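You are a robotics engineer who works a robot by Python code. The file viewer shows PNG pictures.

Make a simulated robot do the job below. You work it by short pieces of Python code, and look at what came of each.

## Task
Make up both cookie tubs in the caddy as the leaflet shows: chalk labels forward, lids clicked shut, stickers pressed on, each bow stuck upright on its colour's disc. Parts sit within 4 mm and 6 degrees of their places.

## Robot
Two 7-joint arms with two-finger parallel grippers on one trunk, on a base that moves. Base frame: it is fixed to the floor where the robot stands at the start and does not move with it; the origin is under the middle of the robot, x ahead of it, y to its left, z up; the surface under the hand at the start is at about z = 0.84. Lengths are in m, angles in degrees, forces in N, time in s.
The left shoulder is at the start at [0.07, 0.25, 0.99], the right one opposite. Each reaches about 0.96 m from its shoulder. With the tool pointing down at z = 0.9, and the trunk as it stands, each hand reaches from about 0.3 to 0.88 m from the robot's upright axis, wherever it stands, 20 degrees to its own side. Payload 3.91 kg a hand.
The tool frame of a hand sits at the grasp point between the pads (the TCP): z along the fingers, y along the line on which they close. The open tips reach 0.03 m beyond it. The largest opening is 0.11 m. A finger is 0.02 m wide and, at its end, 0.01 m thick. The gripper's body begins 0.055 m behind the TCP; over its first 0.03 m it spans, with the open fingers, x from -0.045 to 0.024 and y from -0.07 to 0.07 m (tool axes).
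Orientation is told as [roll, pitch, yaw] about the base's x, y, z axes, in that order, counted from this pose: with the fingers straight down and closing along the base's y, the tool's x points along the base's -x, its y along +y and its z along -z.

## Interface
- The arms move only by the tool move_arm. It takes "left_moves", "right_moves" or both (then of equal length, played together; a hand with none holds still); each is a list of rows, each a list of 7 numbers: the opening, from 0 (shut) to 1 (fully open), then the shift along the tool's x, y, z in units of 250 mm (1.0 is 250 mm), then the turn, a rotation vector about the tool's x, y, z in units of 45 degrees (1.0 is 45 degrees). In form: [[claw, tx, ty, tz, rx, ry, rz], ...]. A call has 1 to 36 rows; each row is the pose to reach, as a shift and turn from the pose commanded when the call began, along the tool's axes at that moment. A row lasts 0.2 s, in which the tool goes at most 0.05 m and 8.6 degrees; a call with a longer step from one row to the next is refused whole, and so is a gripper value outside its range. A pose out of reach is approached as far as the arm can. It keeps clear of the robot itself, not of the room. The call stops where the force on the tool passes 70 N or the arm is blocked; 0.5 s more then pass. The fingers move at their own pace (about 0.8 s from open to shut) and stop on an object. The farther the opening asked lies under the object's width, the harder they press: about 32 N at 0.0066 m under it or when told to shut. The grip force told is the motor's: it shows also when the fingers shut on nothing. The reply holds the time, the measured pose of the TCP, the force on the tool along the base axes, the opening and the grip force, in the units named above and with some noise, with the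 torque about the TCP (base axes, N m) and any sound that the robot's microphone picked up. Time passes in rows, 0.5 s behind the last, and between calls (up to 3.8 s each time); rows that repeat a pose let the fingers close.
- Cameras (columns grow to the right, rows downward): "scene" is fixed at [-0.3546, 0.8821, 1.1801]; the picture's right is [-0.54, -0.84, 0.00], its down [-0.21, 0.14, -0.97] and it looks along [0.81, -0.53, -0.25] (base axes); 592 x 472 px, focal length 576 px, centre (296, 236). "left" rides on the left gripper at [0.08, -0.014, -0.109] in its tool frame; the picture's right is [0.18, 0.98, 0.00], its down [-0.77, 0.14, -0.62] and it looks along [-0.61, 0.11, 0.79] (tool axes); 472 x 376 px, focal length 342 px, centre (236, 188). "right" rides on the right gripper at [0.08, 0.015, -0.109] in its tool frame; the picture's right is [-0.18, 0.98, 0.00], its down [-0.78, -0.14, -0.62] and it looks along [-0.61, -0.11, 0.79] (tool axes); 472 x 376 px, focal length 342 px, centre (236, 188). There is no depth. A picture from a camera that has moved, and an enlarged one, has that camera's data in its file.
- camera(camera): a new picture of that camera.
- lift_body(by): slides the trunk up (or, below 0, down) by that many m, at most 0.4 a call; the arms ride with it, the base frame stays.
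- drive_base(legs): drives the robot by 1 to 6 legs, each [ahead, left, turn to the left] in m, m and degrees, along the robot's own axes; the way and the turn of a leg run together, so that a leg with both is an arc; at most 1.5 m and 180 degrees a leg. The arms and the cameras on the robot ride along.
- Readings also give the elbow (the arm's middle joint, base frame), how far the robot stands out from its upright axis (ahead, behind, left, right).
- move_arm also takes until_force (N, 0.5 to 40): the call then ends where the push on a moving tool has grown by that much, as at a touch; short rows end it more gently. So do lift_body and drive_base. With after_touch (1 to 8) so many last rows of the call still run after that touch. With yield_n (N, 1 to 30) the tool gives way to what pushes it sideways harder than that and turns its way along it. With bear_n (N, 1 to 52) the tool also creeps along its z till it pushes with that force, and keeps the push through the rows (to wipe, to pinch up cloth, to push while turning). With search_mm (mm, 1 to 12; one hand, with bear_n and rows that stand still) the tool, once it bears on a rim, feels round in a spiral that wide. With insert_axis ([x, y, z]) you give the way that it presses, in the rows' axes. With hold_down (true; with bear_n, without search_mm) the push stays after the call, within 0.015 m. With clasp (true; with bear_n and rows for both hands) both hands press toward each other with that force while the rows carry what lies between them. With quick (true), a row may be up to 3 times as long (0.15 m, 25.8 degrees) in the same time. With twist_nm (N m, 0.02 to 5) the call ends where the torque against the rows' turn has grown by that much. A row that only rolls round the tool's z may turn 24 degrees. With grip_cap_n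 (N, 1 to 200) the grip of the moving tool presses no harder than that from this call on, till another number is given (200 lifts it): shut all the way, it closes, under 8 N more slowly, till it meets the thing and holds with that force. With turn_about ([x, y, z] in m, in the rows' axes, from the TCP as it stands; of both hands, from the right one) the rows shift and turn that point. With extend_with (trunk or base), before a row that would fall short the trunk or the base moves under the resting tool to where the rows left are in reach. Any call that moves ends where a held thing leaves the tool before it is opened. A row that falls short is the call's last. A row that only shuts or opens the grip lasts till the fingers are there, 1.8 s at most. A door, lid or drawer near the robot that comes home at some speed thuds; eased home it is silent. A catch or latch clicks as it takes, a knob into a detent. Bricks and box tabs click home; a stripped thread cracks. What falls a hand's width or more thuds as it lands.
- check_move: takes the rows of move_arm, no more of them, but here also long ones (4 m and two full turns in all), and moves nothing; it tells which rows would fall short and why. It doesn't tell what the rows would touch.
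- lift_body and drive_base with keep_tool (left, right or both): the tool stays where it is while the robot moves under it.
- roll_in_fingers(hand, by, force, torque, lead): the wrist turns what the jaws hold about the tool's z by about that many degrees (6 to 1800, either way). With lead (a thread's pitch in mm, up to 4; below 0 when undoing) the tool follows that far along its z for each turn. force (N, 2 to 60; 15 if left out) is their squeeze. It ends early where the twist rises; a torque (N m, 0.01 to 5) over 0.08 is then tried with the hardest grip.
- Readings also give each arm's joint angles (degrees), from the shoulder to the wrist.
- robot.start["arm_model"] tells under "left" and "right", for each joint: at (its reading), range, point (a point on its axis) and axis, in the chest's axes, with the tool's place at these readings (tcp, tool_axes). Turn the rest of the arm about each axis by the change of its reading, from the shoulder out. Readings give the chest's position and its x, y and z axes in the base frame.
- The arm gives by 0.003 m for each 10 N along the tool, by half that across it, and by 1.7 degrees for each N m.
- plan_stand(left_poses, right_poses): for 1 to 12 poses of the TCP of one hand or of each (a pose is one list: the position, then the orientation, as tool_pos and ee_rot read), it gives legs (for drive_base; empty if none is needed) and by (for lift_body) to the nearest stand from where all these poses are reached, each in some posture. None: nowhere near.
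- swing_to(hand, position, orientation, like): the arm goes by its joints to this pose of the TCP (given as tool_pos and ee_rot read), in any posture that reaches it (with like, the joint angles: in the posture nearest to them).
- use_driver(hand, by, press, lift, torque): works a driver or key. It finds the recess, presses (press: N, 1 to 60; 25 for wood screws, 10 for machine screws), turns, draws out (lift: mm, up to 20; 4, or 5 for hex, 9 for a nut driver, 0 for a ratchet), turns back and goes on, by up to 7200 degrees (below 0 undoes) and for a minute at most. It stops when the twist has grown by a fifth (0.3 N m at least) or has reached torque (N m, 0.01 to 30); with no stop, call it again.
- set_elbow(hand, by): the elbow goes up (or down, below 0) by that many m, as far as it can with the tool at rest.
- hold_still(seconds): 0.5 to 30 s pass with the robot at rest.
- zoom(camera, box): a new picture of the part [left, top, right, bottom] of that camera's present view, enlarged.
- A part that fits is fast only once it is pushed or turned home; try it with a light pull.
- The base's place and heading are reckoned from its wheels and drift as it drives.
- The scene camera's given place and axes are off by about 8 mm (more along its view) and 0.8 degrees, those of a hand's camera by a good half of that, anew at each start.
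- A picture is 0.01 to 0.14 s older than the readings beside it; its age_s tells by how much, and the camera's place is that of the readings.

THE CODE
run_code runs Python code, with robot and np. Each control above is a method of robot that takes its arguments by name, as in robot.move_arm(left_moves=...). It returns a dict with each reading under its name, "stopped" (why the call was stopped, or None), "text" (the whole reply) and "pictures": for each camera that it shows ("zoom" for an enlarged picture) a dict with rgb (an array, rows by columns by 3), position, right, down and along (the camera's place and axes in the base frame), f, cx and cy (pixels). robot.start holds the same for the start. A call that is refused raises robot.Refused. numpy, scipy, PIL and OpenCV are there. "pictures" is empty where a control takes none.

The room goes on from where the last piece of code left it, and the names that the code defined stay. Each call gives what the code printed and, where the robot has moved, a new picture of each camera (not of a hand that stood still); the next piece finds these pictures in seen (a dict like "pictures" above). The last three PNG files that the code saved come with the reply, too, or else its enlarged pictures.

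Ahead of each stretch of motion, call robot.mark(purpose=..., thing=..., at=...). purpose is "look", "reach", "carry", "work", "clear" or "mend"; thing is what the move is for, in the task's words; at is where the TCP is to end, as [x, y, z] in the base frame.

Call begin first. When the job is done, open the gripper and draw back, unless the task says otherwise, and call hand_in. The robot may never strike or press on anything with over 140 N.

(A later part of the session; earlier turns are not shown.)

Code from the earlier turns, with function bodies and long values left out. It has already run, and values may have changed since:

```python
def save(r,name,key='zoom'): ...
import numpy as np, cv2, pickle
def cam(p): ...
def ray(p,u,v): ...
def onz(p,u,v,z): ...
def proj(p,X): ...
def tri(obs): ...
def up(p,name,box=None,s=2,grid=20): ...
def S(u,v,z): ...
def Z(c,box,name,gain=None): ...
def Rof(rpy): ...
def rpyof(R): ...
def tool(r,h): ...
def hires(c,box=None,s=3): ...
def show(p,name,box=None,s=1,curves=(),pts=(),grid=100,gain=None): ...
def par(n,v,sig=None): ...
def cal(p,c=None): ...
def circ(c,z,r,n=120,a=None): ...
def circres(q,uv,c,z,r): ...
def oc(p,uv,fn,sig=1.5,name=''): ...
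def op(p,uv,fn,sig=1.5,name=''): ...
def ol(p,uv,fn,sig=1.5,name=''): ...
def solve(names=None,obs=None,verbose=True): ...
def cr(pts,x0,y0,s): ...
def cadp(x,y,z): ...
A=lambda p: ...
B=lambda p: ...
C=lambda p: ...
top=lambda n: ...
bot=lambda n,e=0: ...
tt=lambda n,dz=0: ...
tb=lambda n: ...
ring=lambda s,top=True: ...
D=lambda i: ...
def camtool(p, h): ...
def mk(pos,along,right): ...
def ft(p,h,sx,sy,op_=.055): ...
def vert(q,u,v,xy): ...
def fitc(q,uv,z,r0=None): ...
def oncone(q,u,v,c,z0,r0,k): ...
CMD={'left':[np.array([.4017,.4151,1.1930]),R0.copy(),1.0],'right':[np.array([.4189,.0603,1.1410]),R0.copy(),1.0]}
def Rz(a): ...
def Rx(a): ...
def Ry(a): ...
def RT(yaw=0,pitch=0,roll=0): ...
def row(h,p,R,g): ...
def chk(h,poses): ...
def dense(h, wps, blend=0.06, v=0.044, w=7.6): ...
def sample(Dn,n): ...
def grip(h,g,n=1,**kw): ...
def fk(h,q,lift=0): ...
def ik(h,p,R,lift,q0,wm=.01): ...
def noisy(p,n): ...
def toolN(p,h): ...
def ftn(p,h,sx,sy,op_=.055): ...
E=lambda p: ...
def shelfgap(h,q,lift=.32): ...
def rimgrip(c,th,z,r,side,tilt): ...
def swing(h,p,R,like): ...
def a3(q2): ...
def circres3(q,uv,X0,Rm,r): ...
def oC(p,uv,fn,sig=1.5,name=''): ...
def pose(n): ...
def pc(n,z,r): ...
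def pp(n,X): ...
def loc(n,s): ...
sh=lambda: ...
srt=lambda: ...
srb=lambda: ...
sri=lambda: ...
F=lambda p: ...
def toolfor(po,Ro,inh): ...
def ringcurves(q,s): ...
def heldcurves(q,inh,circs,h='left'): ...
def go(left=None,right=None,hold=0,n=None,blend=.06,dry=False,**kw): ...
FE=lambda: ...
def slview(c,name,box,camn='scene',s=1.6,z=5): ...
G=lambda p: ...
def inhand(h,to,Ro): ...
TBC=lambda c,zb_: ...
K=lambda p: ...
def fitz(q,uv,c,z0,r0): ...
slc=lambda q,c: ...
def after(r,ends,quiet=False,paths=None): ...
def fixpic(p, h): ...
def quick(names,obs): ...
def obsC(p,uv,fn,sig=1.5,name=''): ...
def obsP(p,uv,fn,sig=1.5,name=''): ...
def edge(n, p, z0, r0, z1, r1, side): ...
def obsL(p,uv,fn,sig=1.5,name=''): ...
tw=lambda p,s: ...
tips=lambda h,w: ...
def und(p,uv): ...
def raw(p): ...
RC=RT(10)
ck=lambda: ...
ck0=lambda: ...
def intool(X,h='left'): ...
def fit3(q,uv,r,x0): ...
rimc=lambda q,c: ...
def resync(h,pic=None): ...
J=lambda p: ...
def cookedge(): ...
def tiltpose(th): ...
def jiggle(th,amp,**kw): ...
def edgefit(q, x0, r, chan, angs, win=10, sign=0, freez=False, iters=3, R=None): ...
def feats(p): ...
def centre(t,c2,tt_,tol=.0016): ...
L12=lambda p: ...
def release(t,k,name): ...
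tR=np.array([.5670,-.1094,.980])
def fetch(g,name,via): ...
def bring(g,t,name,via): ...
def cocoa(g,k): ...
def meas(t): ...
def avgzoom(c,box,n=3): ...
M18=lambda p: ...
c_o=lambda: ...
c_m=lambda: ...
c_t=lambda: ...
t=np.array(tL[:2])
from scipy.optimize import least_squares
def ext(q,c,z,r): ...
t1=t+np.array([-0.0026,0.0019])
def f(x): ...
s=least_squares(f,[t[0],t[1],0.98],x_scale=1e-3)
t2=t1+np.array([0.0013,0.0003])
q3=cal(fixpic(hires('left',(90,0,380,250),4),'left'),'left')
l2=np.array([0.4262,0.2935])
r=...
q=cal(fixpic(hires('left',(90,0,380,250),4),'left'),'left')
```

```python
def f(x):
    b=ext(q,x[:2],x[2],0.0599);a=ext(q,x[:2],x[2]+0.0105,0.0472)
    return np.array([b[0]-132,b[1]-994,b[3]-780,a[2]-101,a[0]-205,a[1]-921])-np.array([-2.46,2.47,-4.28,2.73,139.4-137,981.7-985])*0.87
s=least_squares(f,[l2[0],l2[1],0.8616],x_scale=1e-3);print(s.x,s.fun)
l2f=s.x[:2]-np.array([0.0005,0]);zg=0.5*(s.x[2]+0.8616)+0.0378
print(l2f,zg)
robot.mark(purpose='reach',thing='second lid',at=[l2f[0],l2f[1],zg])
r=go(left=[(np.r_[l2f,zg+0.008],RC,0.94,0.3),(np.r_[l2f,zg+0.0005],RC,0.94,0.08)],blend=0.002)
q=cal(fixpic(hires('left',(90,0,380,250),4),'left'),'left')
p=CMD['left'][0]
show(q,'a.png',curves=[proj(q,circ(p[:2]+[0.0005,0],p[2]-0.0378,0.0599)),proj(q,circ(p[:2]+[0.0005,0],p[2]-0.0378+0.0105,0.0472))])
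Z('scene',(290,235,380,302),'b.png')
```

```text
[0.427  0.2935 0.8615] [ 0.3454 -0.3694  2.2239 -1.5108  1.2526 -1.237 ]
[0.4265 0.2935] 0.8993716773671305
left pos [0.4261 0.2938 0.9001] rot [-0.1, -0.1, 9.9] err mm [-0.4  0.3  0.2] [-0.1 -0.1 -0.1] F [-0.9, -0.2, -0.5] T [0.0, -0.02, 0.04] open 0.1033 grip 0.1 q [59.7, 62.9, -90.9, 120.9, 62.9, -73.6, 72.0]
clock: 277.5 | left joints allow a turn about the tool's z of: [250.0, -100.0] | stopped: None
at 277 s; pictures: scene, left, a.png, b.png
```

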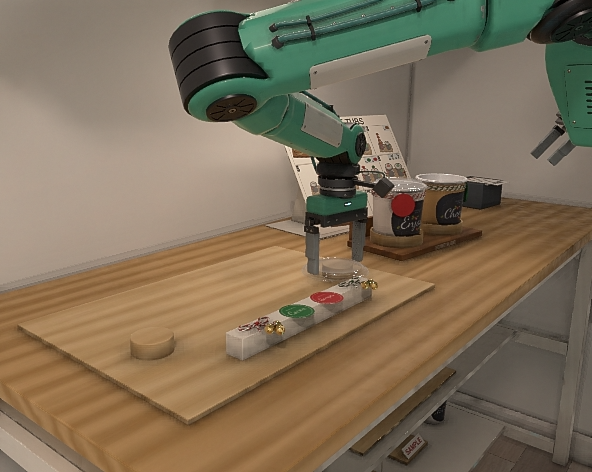

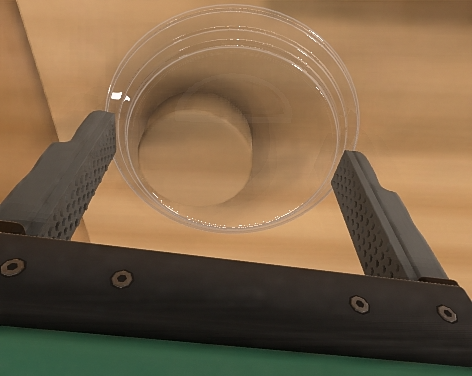

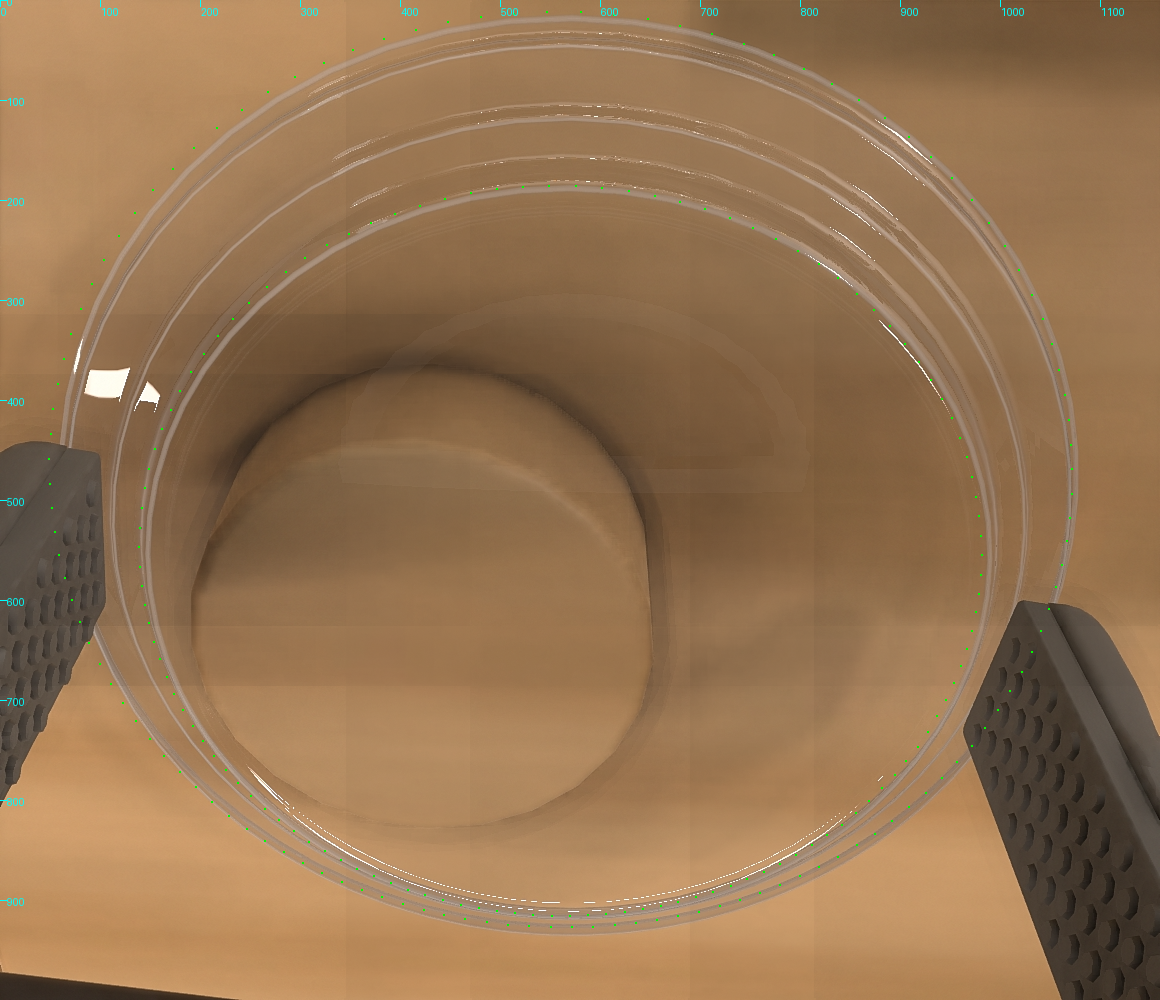

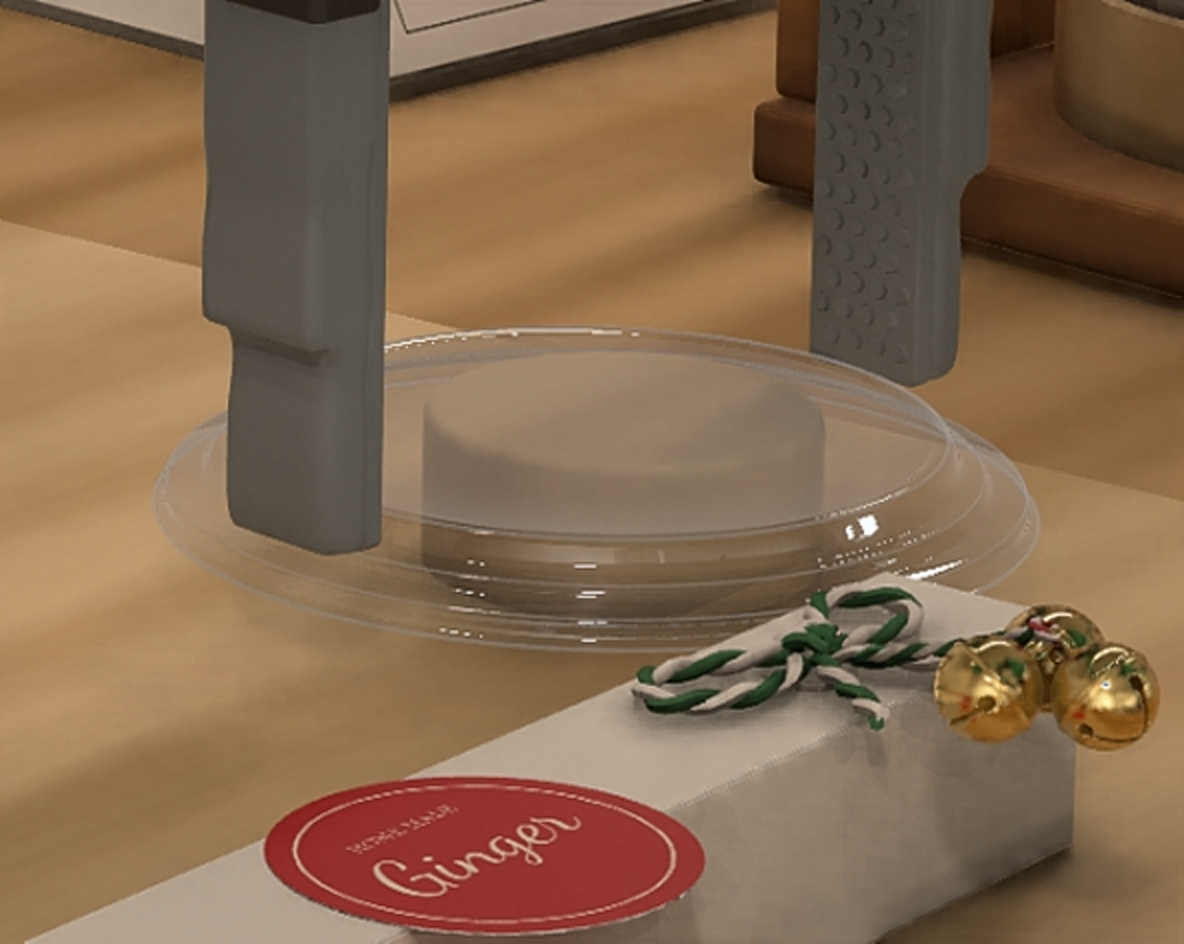

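```python
p=CMD['left'][0]+np.array([0.0002,0.0008,-0.0006])
rw=row('left',p,RC,0.94); rw2=row('left',p,RC,0.0)
r=robot.move_arm(left_moves=[rw,rw2,rw2,rw2,rw2,rw2],grip_cap_n=12)
after(r,{'left':(p,RC,0.0)})
assert 0.094<r['left_opening']<0.099
robot.mark(purpose='carry',thing='second lid',at=[tR[0],tR[1],1.014])
r=go(left=[(np.r_[p[:2],0.935],RC,0.0,0.22)])
q=cal(fixpic(hires('left',(90,0,380,250),4),'left'),'left')
p=CMD['left'][0]
show(q,'a.png',curves=[proj(q,circ(p[:2]+[0.0005,0],p[2]-0.0378,0.0599)),proj(q,circ(p[:2]+[0.0005,0],p[2]-0.0378+0.0105,0.0472))])
Z('scene',(290,225,380,292),'b.png')
```

```text
left pos [0.4265 0.2928 0.8995] rot [-0.2, 0.4, 10.0] err mm [-0.2 -1.5  0.2] [-0.3  0.4  0. ] F [0.1, -1.5, 2.5] T [-0.01, -0.02, -0.02] open 0.0974 grip 10.1 q [59.7, 62.9, -90.8, 120.7, 63.5, -73.8, 71.5]
clock: 279.5 | left joints allow a turn about the tool's z of: [250.0, -100.0] | stopped: None
left pos [0.4264 0.2934 0.9055] rot [-0.1, 0.2, 9.9] err mm [0. 0. 0.] [0. 0. 0.] F [-0.4, 1.1, -0.5] T [-0.01, 0.01, -0.04] open 0.0856 grip 0.0 q [59.9, 63.3, -90.2, 121.5, 63.7, -74.3, 71.7]
clock: 280.6 | left joints allow a turn about the tool's z of: [250.0, -100.0] | stopped in row 4 (left hand): the held thing left the tool; the commanded pose is now the measured one | stopped: stopped in row 4 (left hand): the held thing left the tool; the commanded pose is now the measured one
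cmd now left [0.4264 0.2934 0.9055] off line 0.001
at 284 s; pictures: scene, left, a.png, b.png
```

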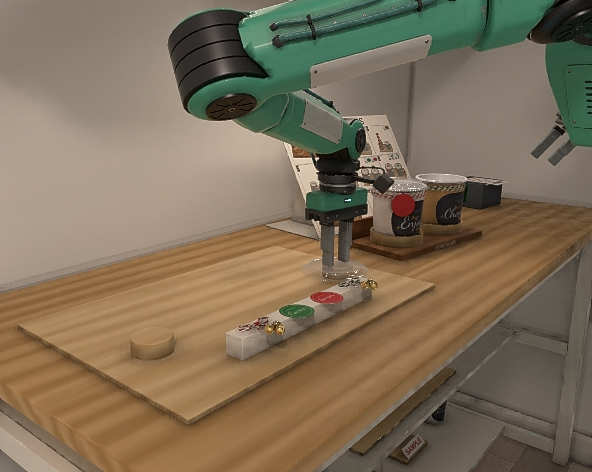

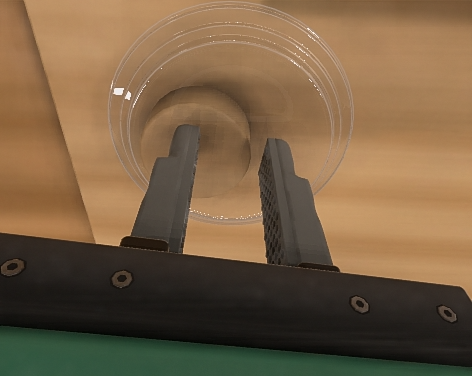

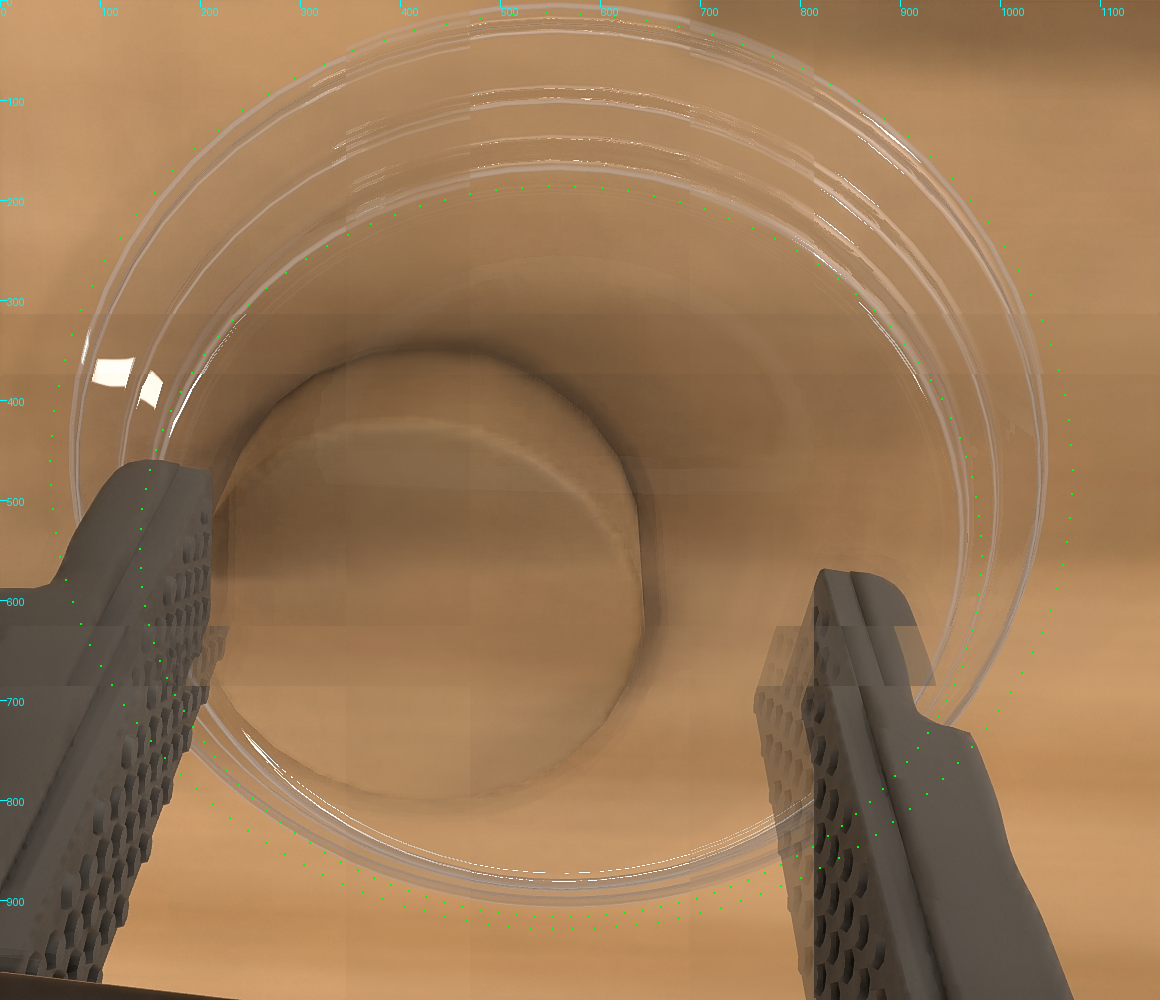

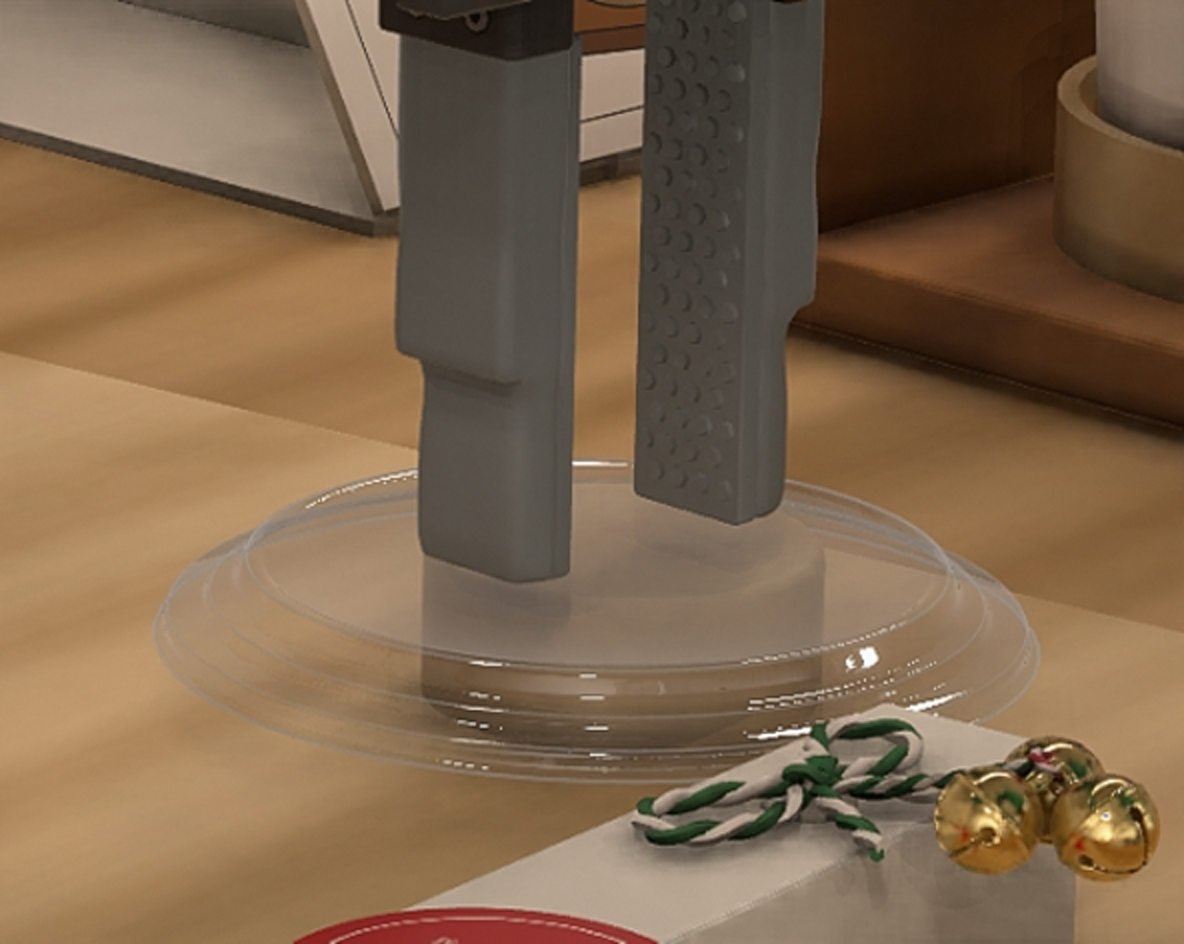

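```python
robot.mark(purpose='mend',thing='second lid',at=[0.4267,0.2938,0.899])
l2g=np.array([0.4267,0.2938])
r=grip('left',0.94,1,grip_cap_n=16)
print(r['left_opening'])
if r['left_opening']<0.102: r=grip('left',0.94,3)
assert r['left_opening']>0.102
r=go(left=[(np.r_[l2g,0.9015],RC,0.94,0.08),(np.r_[l2g,0.8945],RC,0.94,0.022)],blend=0.001,until_force=3)
q=cal(fixpic(hires('left',(90,0,380,250),4),'left'),'left')
p=CMD['left'][0]
show(q,'a.png',curves=[proj(q,circ(p[:2]+[0.0005,0],p[2]-0.0378,0.0599)),proj(q,circ(p[:2]+[0.0005,0],p[2]-0.0378+0.0105,0.0472))])
Z('scene',(290,235,380,302),'b.png')
```

```text
left pos [0.4264 0.2937 0.9055] rot [0.0, 0.1, 9.9] err mm [0.  0.3 0. ] [ 0.1 -0.1 -0. ] F [-0.7, 0.5, -0.2] T [-0.02, -0.02, 0.0] open 0.1032 grip 0.0 q [59.6, 63.3, -89.8, 121.5, 63.7, -74.5, 71.6]
clock: 285.5 | left joints allow a turn about the tool's z of: [250.0, -100.0] | stopped: None
0.1032
left pos [0.4268 0.2946 0.8979] rot [-0.1, 0.1, 9.9] err mm [0. 0. 0.] [0. 0. 0.] F [1.4, 0.7, 1.9] T [-0.02, 0.0, 0.01] open 0.1032 grip 0.0 q [58.9, 63.0, -90.0, 120.8, 63.1, -73.8, 71.4]
clock: 287.6 | left joints allow a turn about the tool's z of: [250.0, -100.0] | stopped in row 8 (left hand): the force on the tool changed by as much as was asked; the commanded pose now lies on the row's line, as far along as the tool got | stopped: stopped in row 8 (left hand): the force on the tool changed by as much as was asked; the commanded pose now lies on the row's line, as far along as the tool got
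cmd now left [0.4267 0.2938 0.8979] off line 0.0008
at 288 s; pictures: scene, left, a.png, b.png
```

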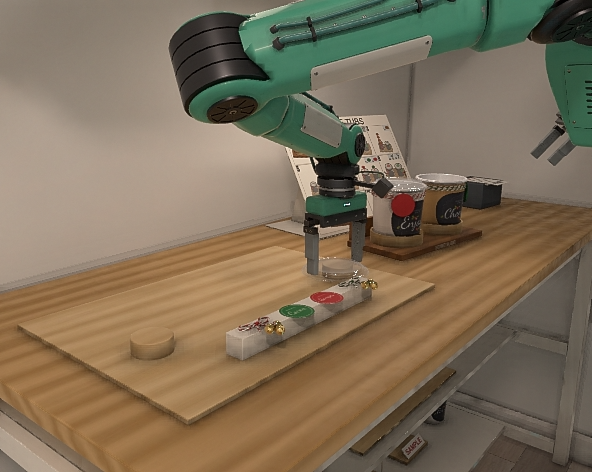

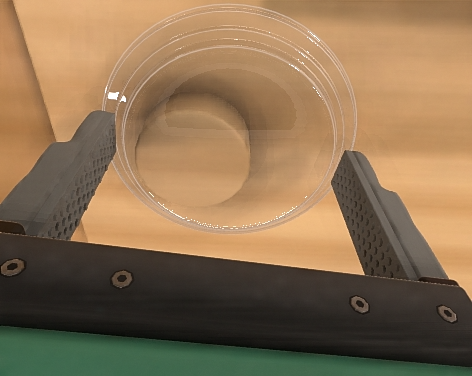

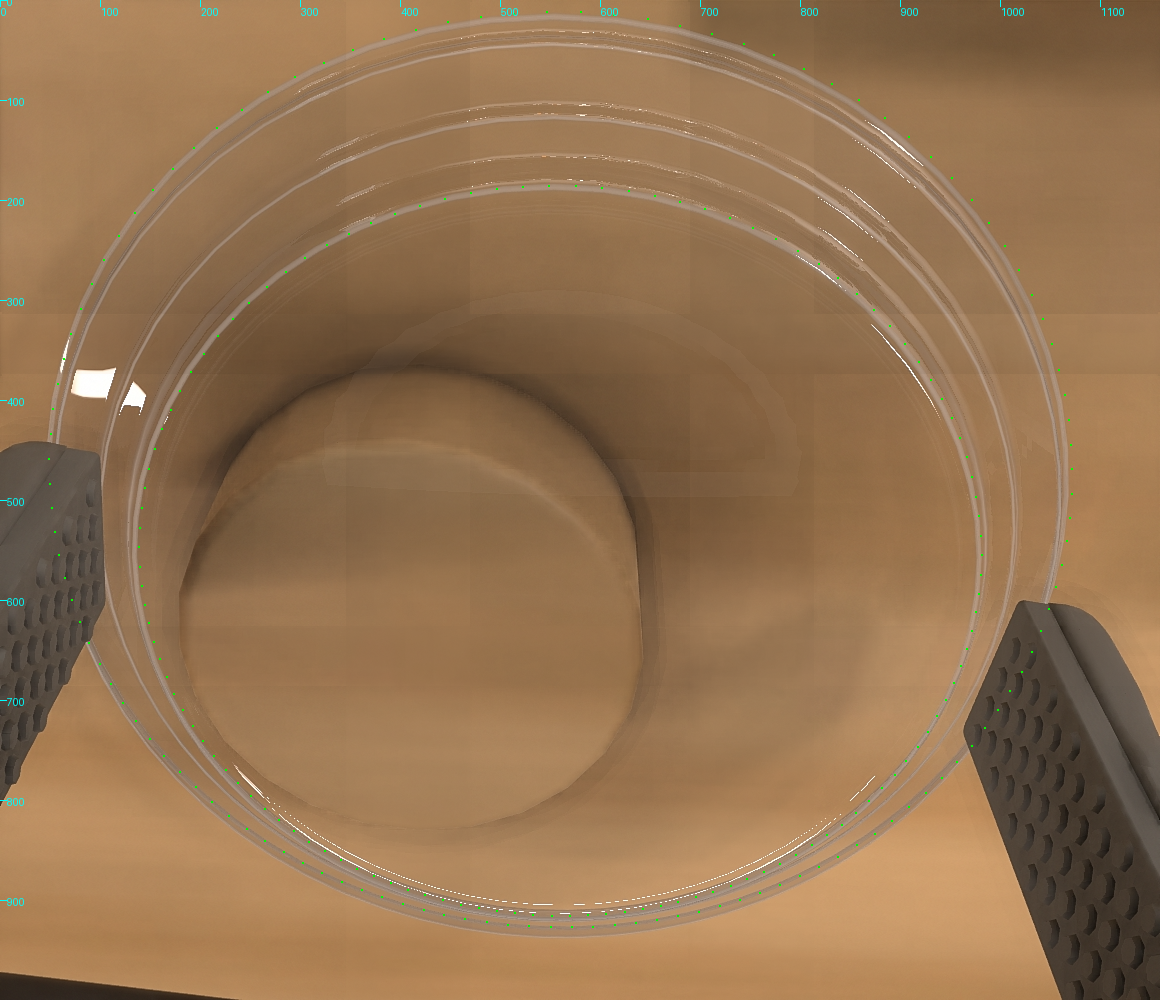

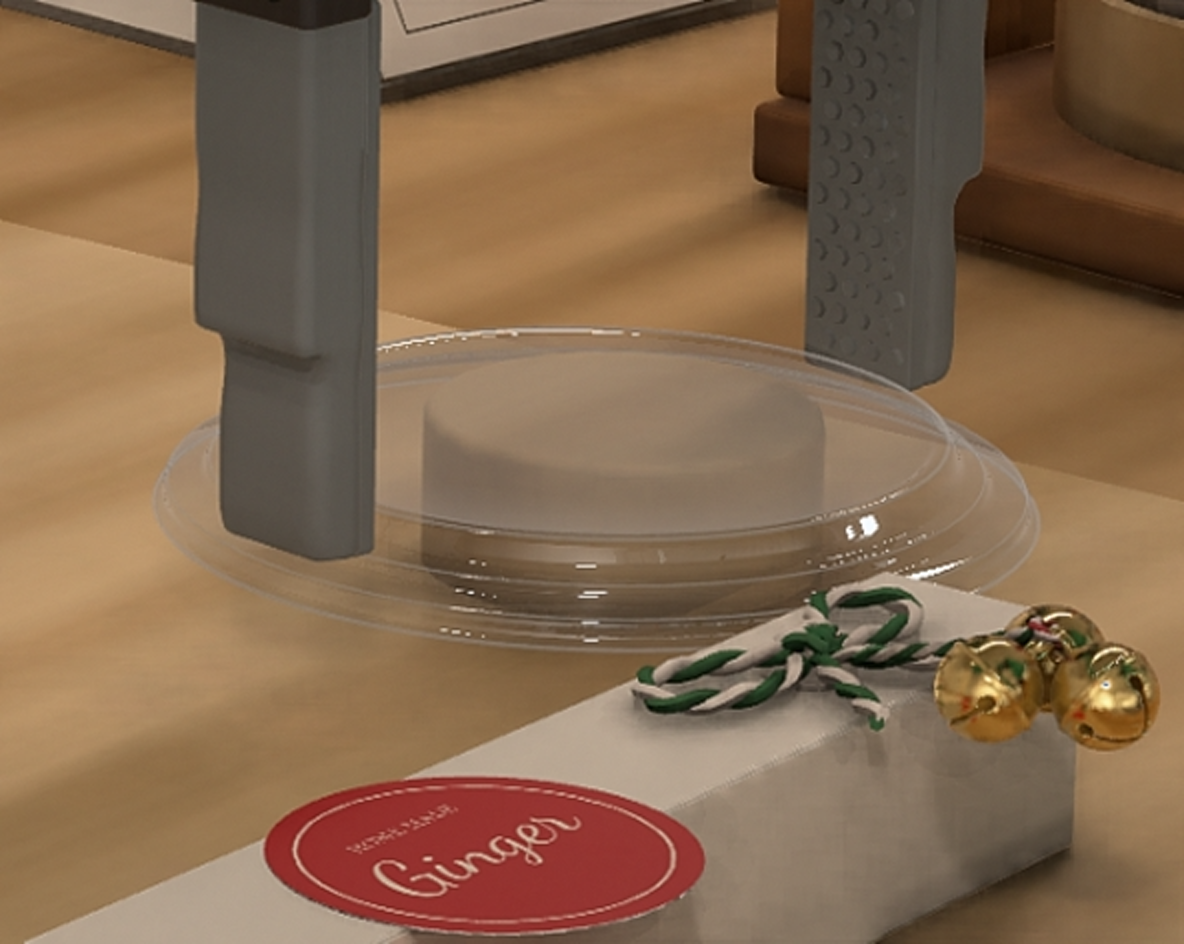

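```python
p=CMD['left'][0]+np.array([0.0,-0.0003,0.0003])
rw2=row('left',p,RC,0.0)
r=robot.move_arm(left_moves=[rw2]*5,grip_cap_n=16)
after(r,{'left':(p,RC,0.0)})
Z('scene',(290,235,380,302),'c.png')
assert 0.094<r['left_opening']<0.099
robot.mark(purpose='carry',thing='second lid',at=[tR[0],tR[1],1.014])
r=go(left=[(p+[0,0,0.006],RC,0.0,0.025)])
q=cal(fixpic(hires('left',(90,0,380,250),4),'left'),'left')
p=CMD['left'][0]
show(q,'a.png',curves=[proj(q,circ(p[:2]+[0.0005,0],p[2]-0.0378,0.0599)),proj(q,circ(p[:2]+[0.0005,0],p[2]-0.0378+0.0105,0.0472))])
Z('scene',(290,235,380,302),'b.png')
```

```text
left pos [0.4269 0.2897 0.9026] rot [-0.8, -0.5, 9.7] err mm [ 0.2 -3.8  4.4] [-0.7 -0.6 -0.3] F [2.2, -12.1, 8.2] T [-0.58, -0.14, -0.12] open 0.0788 grip 8.4 q [58.9, 63.2, -89.7, 121.3, 62.8, -73.3, 71.6]
clock: 289.5 | left joints allow a turn about the tool's z of: [250.0, -100.0] | stopped: None
Traceback (most recent call last):
  File "code108", line 6, in <module>
    assert 0.094<r['left_opening']<0.099
           ^^^^^^^^^^^^^^^^^^^^^^^^^^^^^
AssertionError
at 290 s; pictures: scene, left, c.png
```

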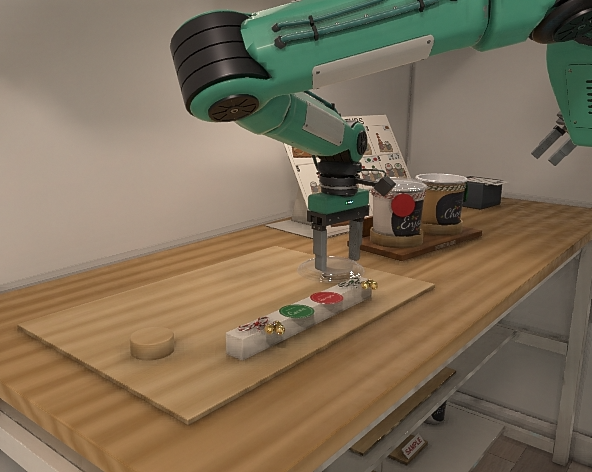

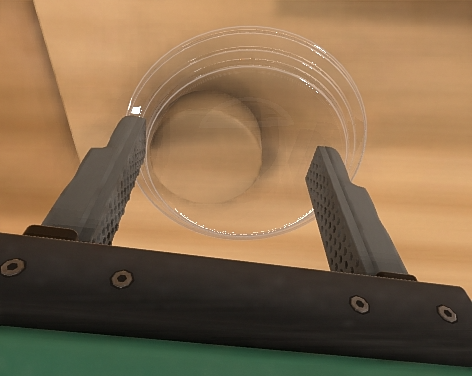

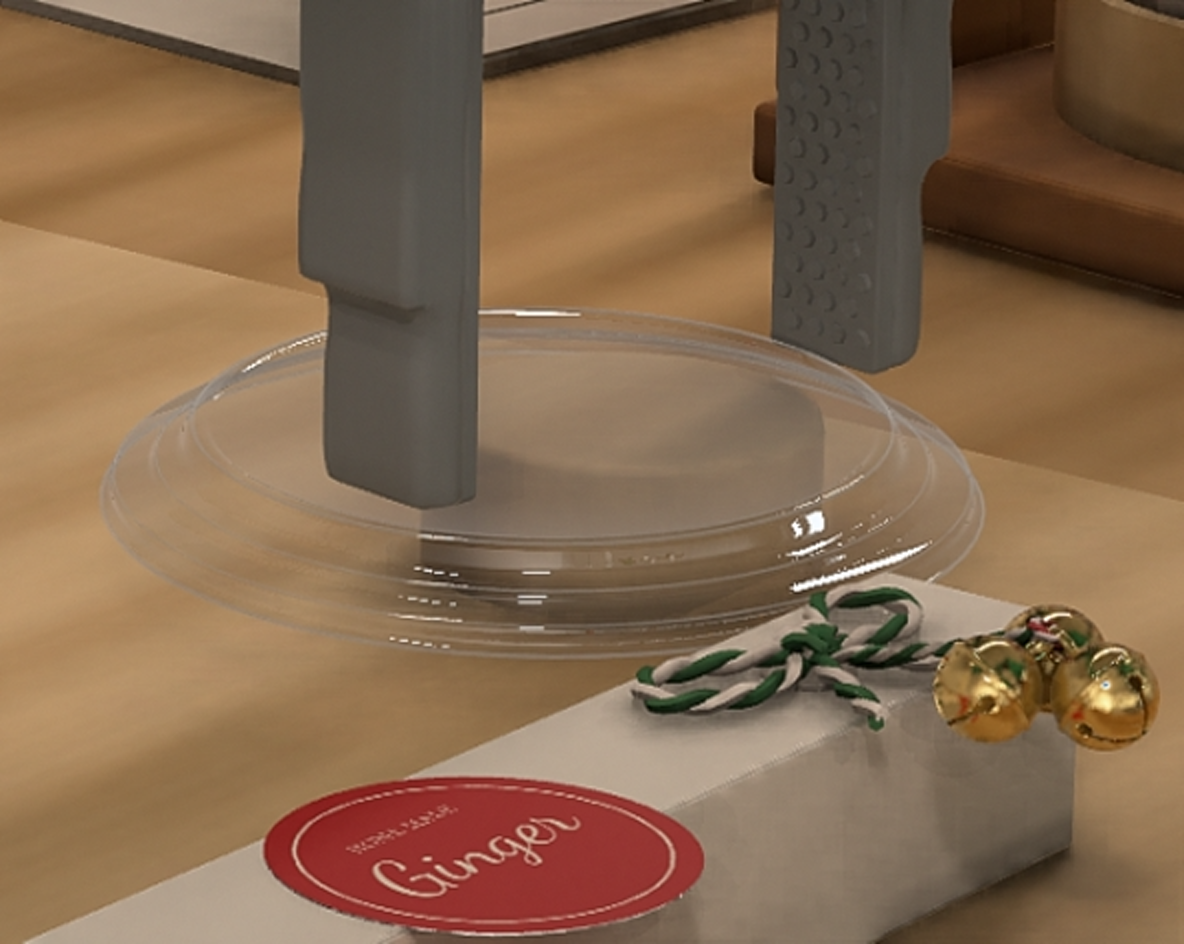

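```python
robot.mark(purpose='mend',thing='second lid',at=[0.4267,0.2935,0.912])
rr=robot.camera(camera='left')
p0=CMD['left'][0].copy()
rows=[row('left',p0+[0,0,0.003],RC,0.76),row('left',p0+[0,0,0.006],RC,0.79),row('left',p0+[0,0,0.010],RC,0.83),row('left',p0+[0,0,0.014],RC,0.94),row('left',p0+[0,0,0.016],RC,0.94)]
r=robot.move_arm(left_moves=rows)
after(r,{'left':(p0+[0,0,0.016],RC,0.94)})
q=cal(fixpic(hires('left',(90,0,380,250),4),'left'),'left')
show(q,'a.png')
Z('scene',(290,235,380,302),'b.png')
```

```text
left pos [0.4258 0.294  0.9151] rot [-0.1, -0.2, 9.8] err mm [-0.9  0.5  0.9] [-0.1 -0.2 -0.2] F [0.1, -1.0, 1.6] T [0.02, 0.01, 0.06] open 0.1033 grip 0.1 q [59.9, 63.7, -88.9, 122.4, 64.2, -75.4, 71.6]
clock: 291.3 | left joints allow a turn about the tool's z of: [250.0, -100.0] | stopped: None
at 291 s; pictures: scene, left, a.png, b.png
```

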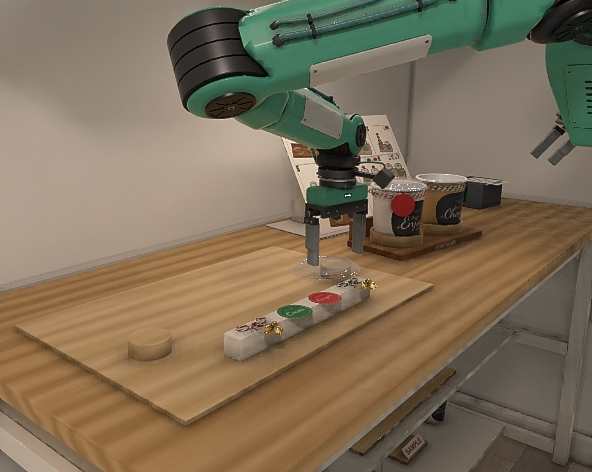

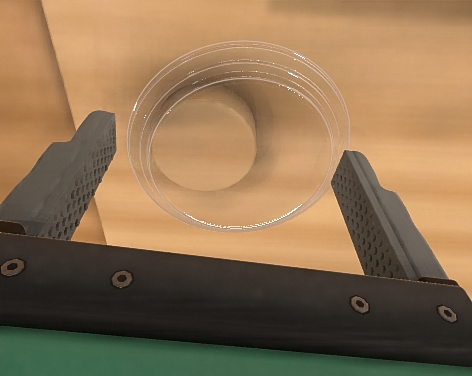

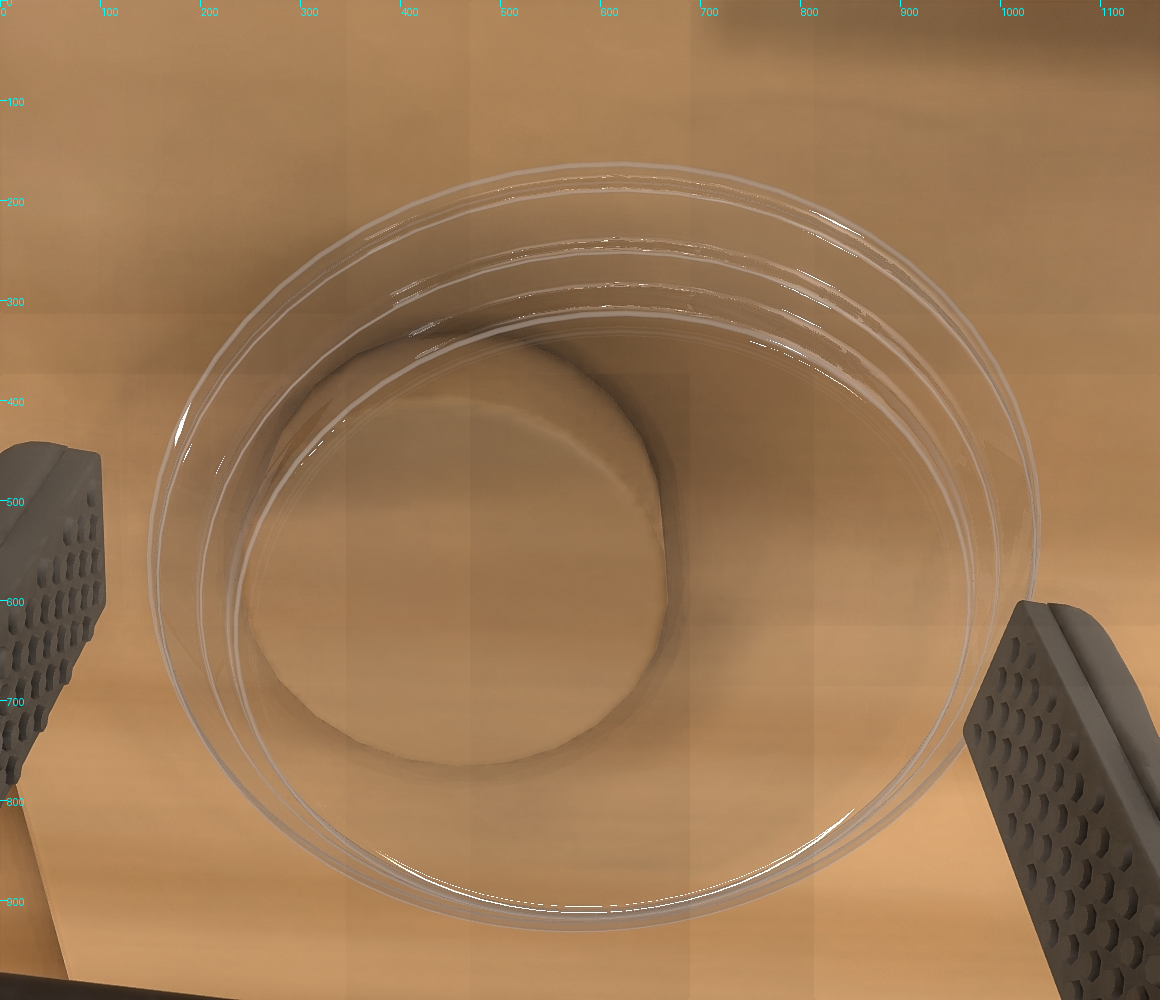

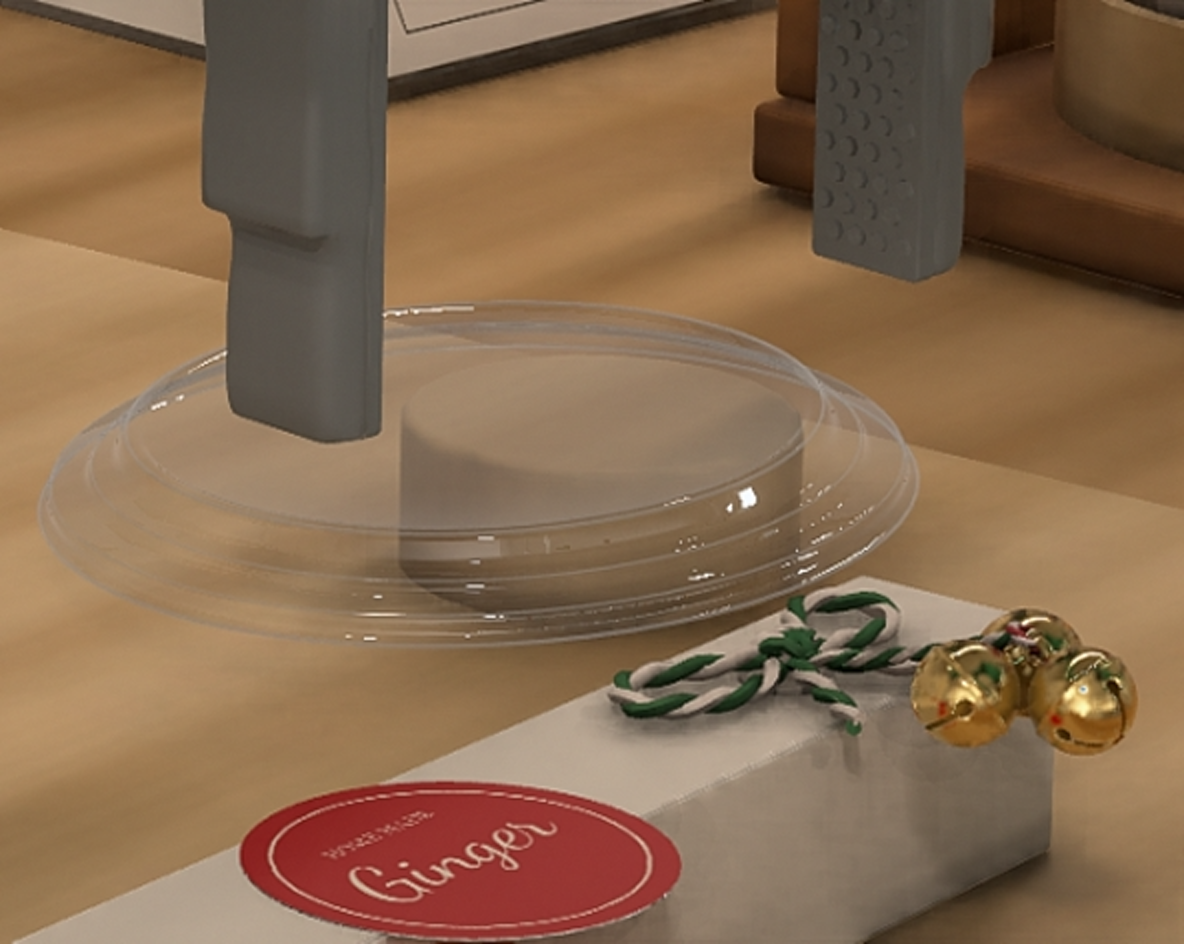

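```python
qs=cal(hires('scene',(290,245,380,295),12),'scene')
show(qs,'a.png')
qh=q
Z('right',(400,80,472,140),'b.png')
```

```text
at 291 s; pictures: a.png, b.png
```

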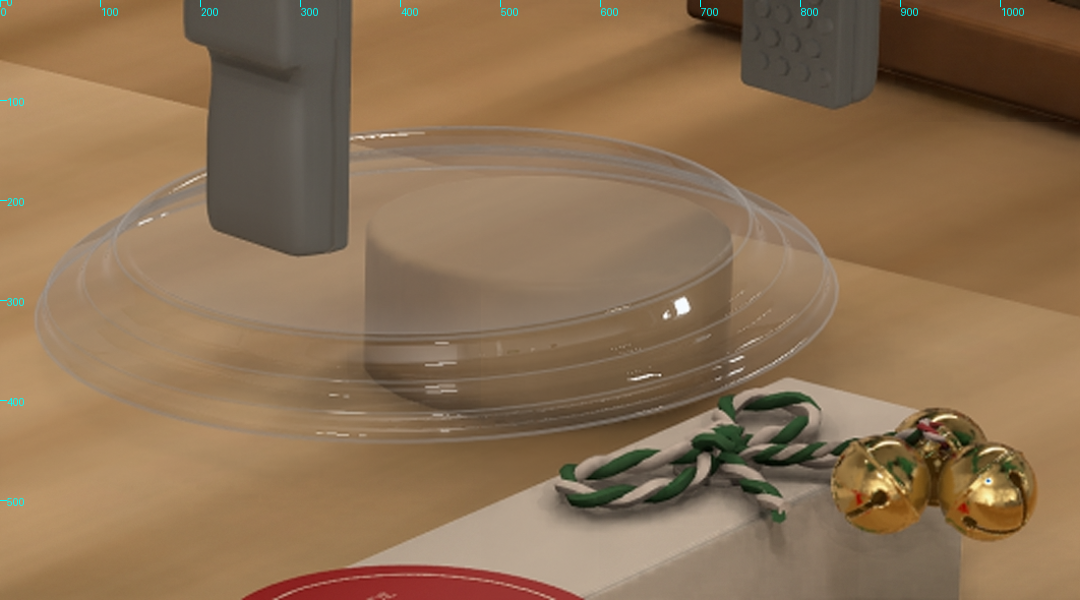

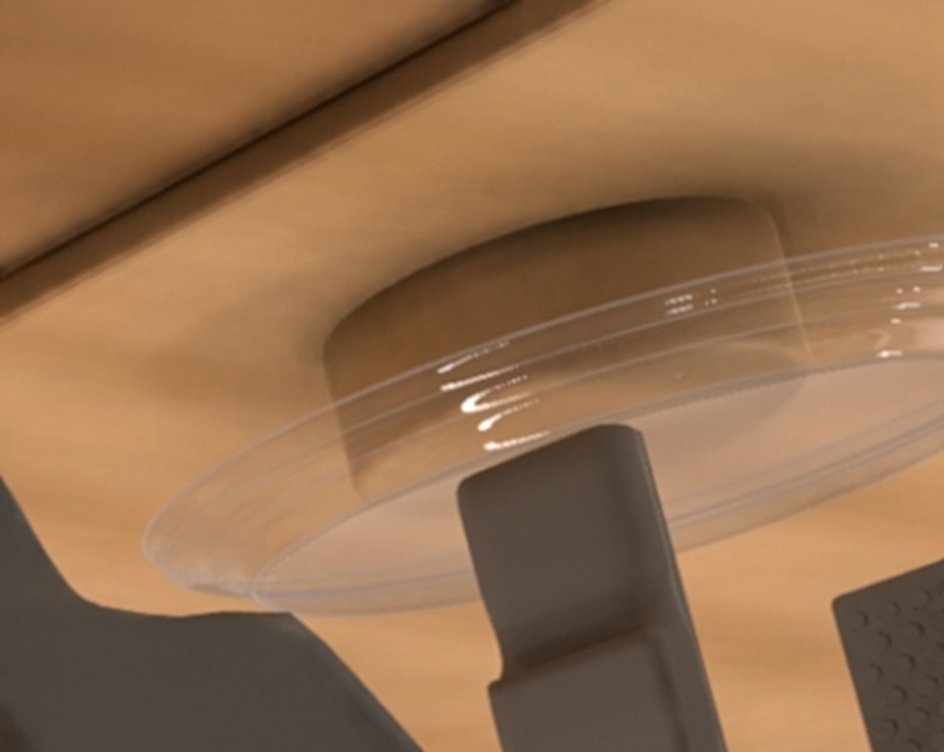

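```python
from scipy.spatial.transform import Rotation as Rot
def ring(c,rv,r,dz,n=720):
    a=np.linspace(0,2*np.pi,n,endpoint=False)
    R=Rot.from_rotvec([rv[0],rv[1],0]).as_matrix()
    return np.array(c)+np.c_[r*np.cos(a),r*np.sin(a),np.full(n,dz)]@R.T
def dist(q,X,uv):
    U=np.array(proj(q,X));T=np.roll(U,-1,0)-np.roll(U,1,0);T/=np.linalg.norm(T,axis=1)[:,None]
    out=[]
    for p in np.array(uv,float):
        i=np.argmin(((U-p)**2).sum(1));d=p-U[i];out.append(d[0]*T[i,1]-d[1]*T[i,0])
    return np.array(out)
h_out=[(150,555),(1039,520),(615,164),(585,930),(400,207),(300,272),(200,385),(800,198),(900,256),(1000,383),(200,735),(300,840),(850,858),(950,768)]
h_top=[(236,620),(972,590),(620,314),(400,372),(300,460),(800,358),(900,435),(300,788)]
s_out=[(37,320),(837,285),(380,441),(200,420),(100,383),(600,426),(800,338)]
s_top=[(116,248),(752,215),(460,127),(400,336),(200,305),(600,317),(700,277),(650,152),(380,130)]
def f(x):
    return np.r_[dist(qh,ring(x[:3],x[3:5],x[5],0.0003),h_out),dist(qh,ring(x[:3],x[3:5],x[6],x[7]),h_top),
      dist(qs,ring(x[:3]+x[8:11],x[3:5],x[5],0.0003),s_out),dist(qs,ring(x[:3]+x[8:11],x[3:5],x[6],x[7]),s_top),x[8:11]/0.001,(x[5]-0.0597)/0.0001]
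s=least_squares(f,[0.44,0.30,0.86,0,0,0.0597,0.0472,0.0105,0,0,0],x_scale=[1e-3]*3+[.02]*2+[1e-3]*6)
print(s.x,np.degrees(s.x[3:5]),np.round(s.fun,1))
L2=s.x
pk=[(247,600),(667,590),(460,765),(430,398),(300,715),(620,695)]
s2=least_squares(lambda x:dist(qh,ring([x[0],x[1],0.869],[0,0],x[2],0),pk),[0.43,0.28,0.026],x_scale=1e-3);print(s2.x,s2.fun)
X=ring(L2[:3],L2[3:5],0.0597,0);print(X[X[:,2].argmin()],X[X[:,2].argmax()])
show(qh,'a.png',curves=[proj(qh,ring(L2[:3],L2[3:5],L2[5],0,120)),proj(qh,ring(L2[:3],L2[3:5],L2[6],L2[7],120))])
```

```text
[ 0.4411  0.3042  0.861  -0.0565  0.0016  0.0598  0.0471  0.0111 -0.0005 -0.0003  0.0016] [-3.2368  0.093 ] [-0.3  2.  -0.1 -1.4 -2.9  0.7  0.1 -1.7 -0.7  5.2  0.4  1.9 -5.9 -1.6 -2.1 -4.2 -0.6 -1.7 -0.5  2.6  3.2  7.2  1.4 -3.  -3.3 -3.   0.5 -3.7  9.2
 -1.6 -4.6  0.2 -0.5  1.8 -1.1  3.4  1.   0.4 -0.5 -0.3  1.6  0.7]
[0.4399 0.2832 0.0272] [ 5.8804 -2.9236  0.8474 -0.9613 -8.4327  4.9241]
[0.4426 0.3637 0.8576] [0.4395 0.2446 0.8644]
at 291 s; pictures: a.png
```

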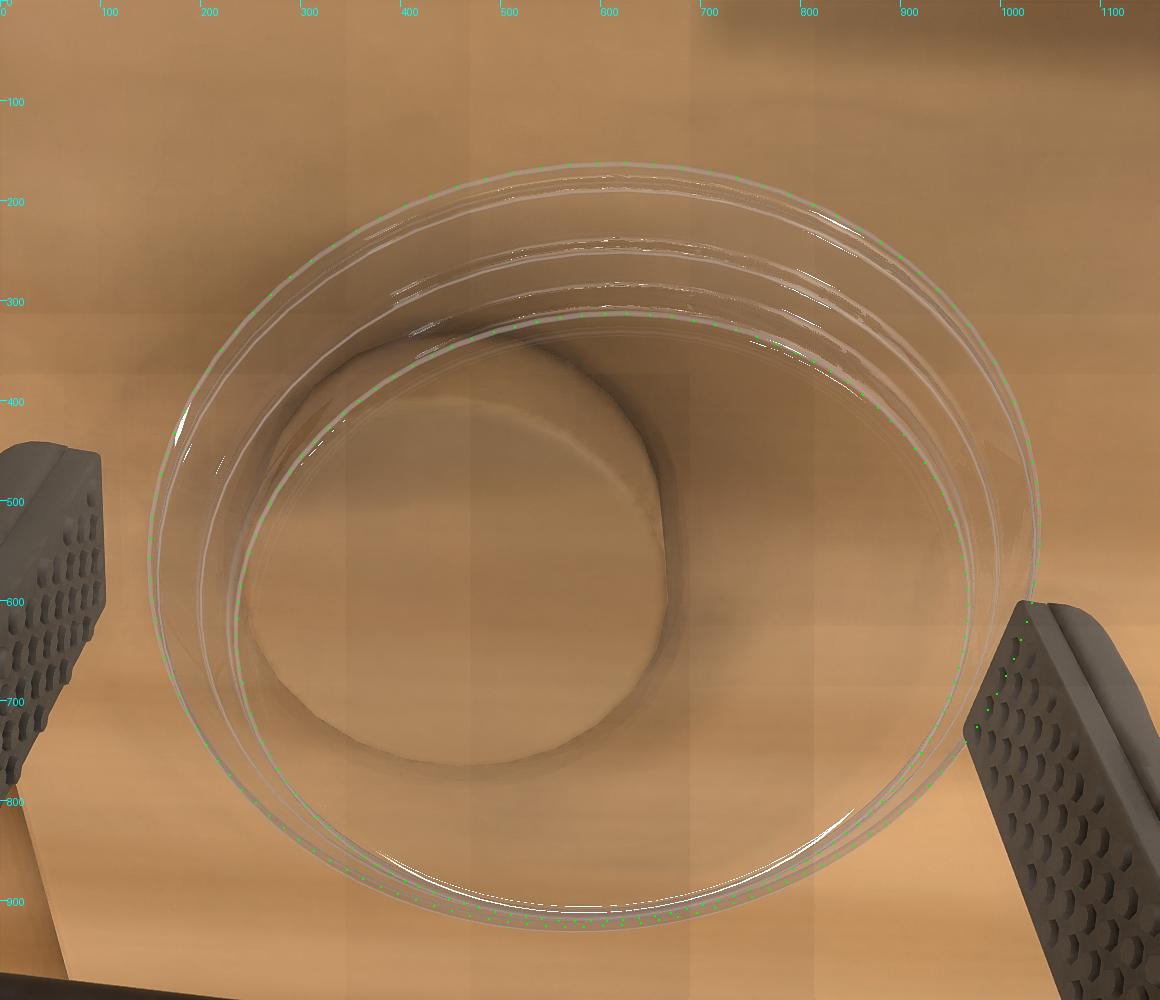

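```python
Rt=Rot.from_rotvec([L2[3],L2[4],0]).as_matrix()
R2=Rt@RT(86)
def lidtool(c,h): return np.array(c)-R2@np.array([-0.0005,0,h])
pg=lidtool(L2[:3],0.0381)
print(pg, rpyof(R2))
robot.mark(purpose='mend',thing='second lid',at=list(pg))
r=go(left=[(lidtool(L2[:3],0.062),Rt@RT(70),0.94,0.8),(lidtool(L2[:3],0.050),R2,0.94,0.5)],blend=0.01)
qh=cal(fixpic(hires('left',(90,0,380,250),4),'left'),'left')
show(qh,'a.png',curves=[proj(qh,ring(L2[:3],L2[3:5],L2[5],0,120)),proj(qh,ring(L2[:3],L2[3:5],L2[6],L2[7],120))])
Z('scene',(290,235,380,302),'b.png')
```

```text
[0.4411 0.3058 0.8991] [-0.1332  3.2354 85.9962]
left pos [0.4413 0.3056 0.9116] rot [-0.5, 3.3, 86.2] err mm [ 0.2 -0.9  0.6] [-0.1 -0.4  0.2] F [0.4, -0.3, 0.5] T [0.0, -0.01, -0.01] open 0.1033 grip 0.1 q [53.2, 65.1, -80.3, 119.3, 66.5, -73.9, 141.5]
clock: 295.0 | left joints allow a turn about the tool's z of: [320.0, -30.0] | stopped: None
at 295 s; pictures: scene, left, a.png, b.png
```

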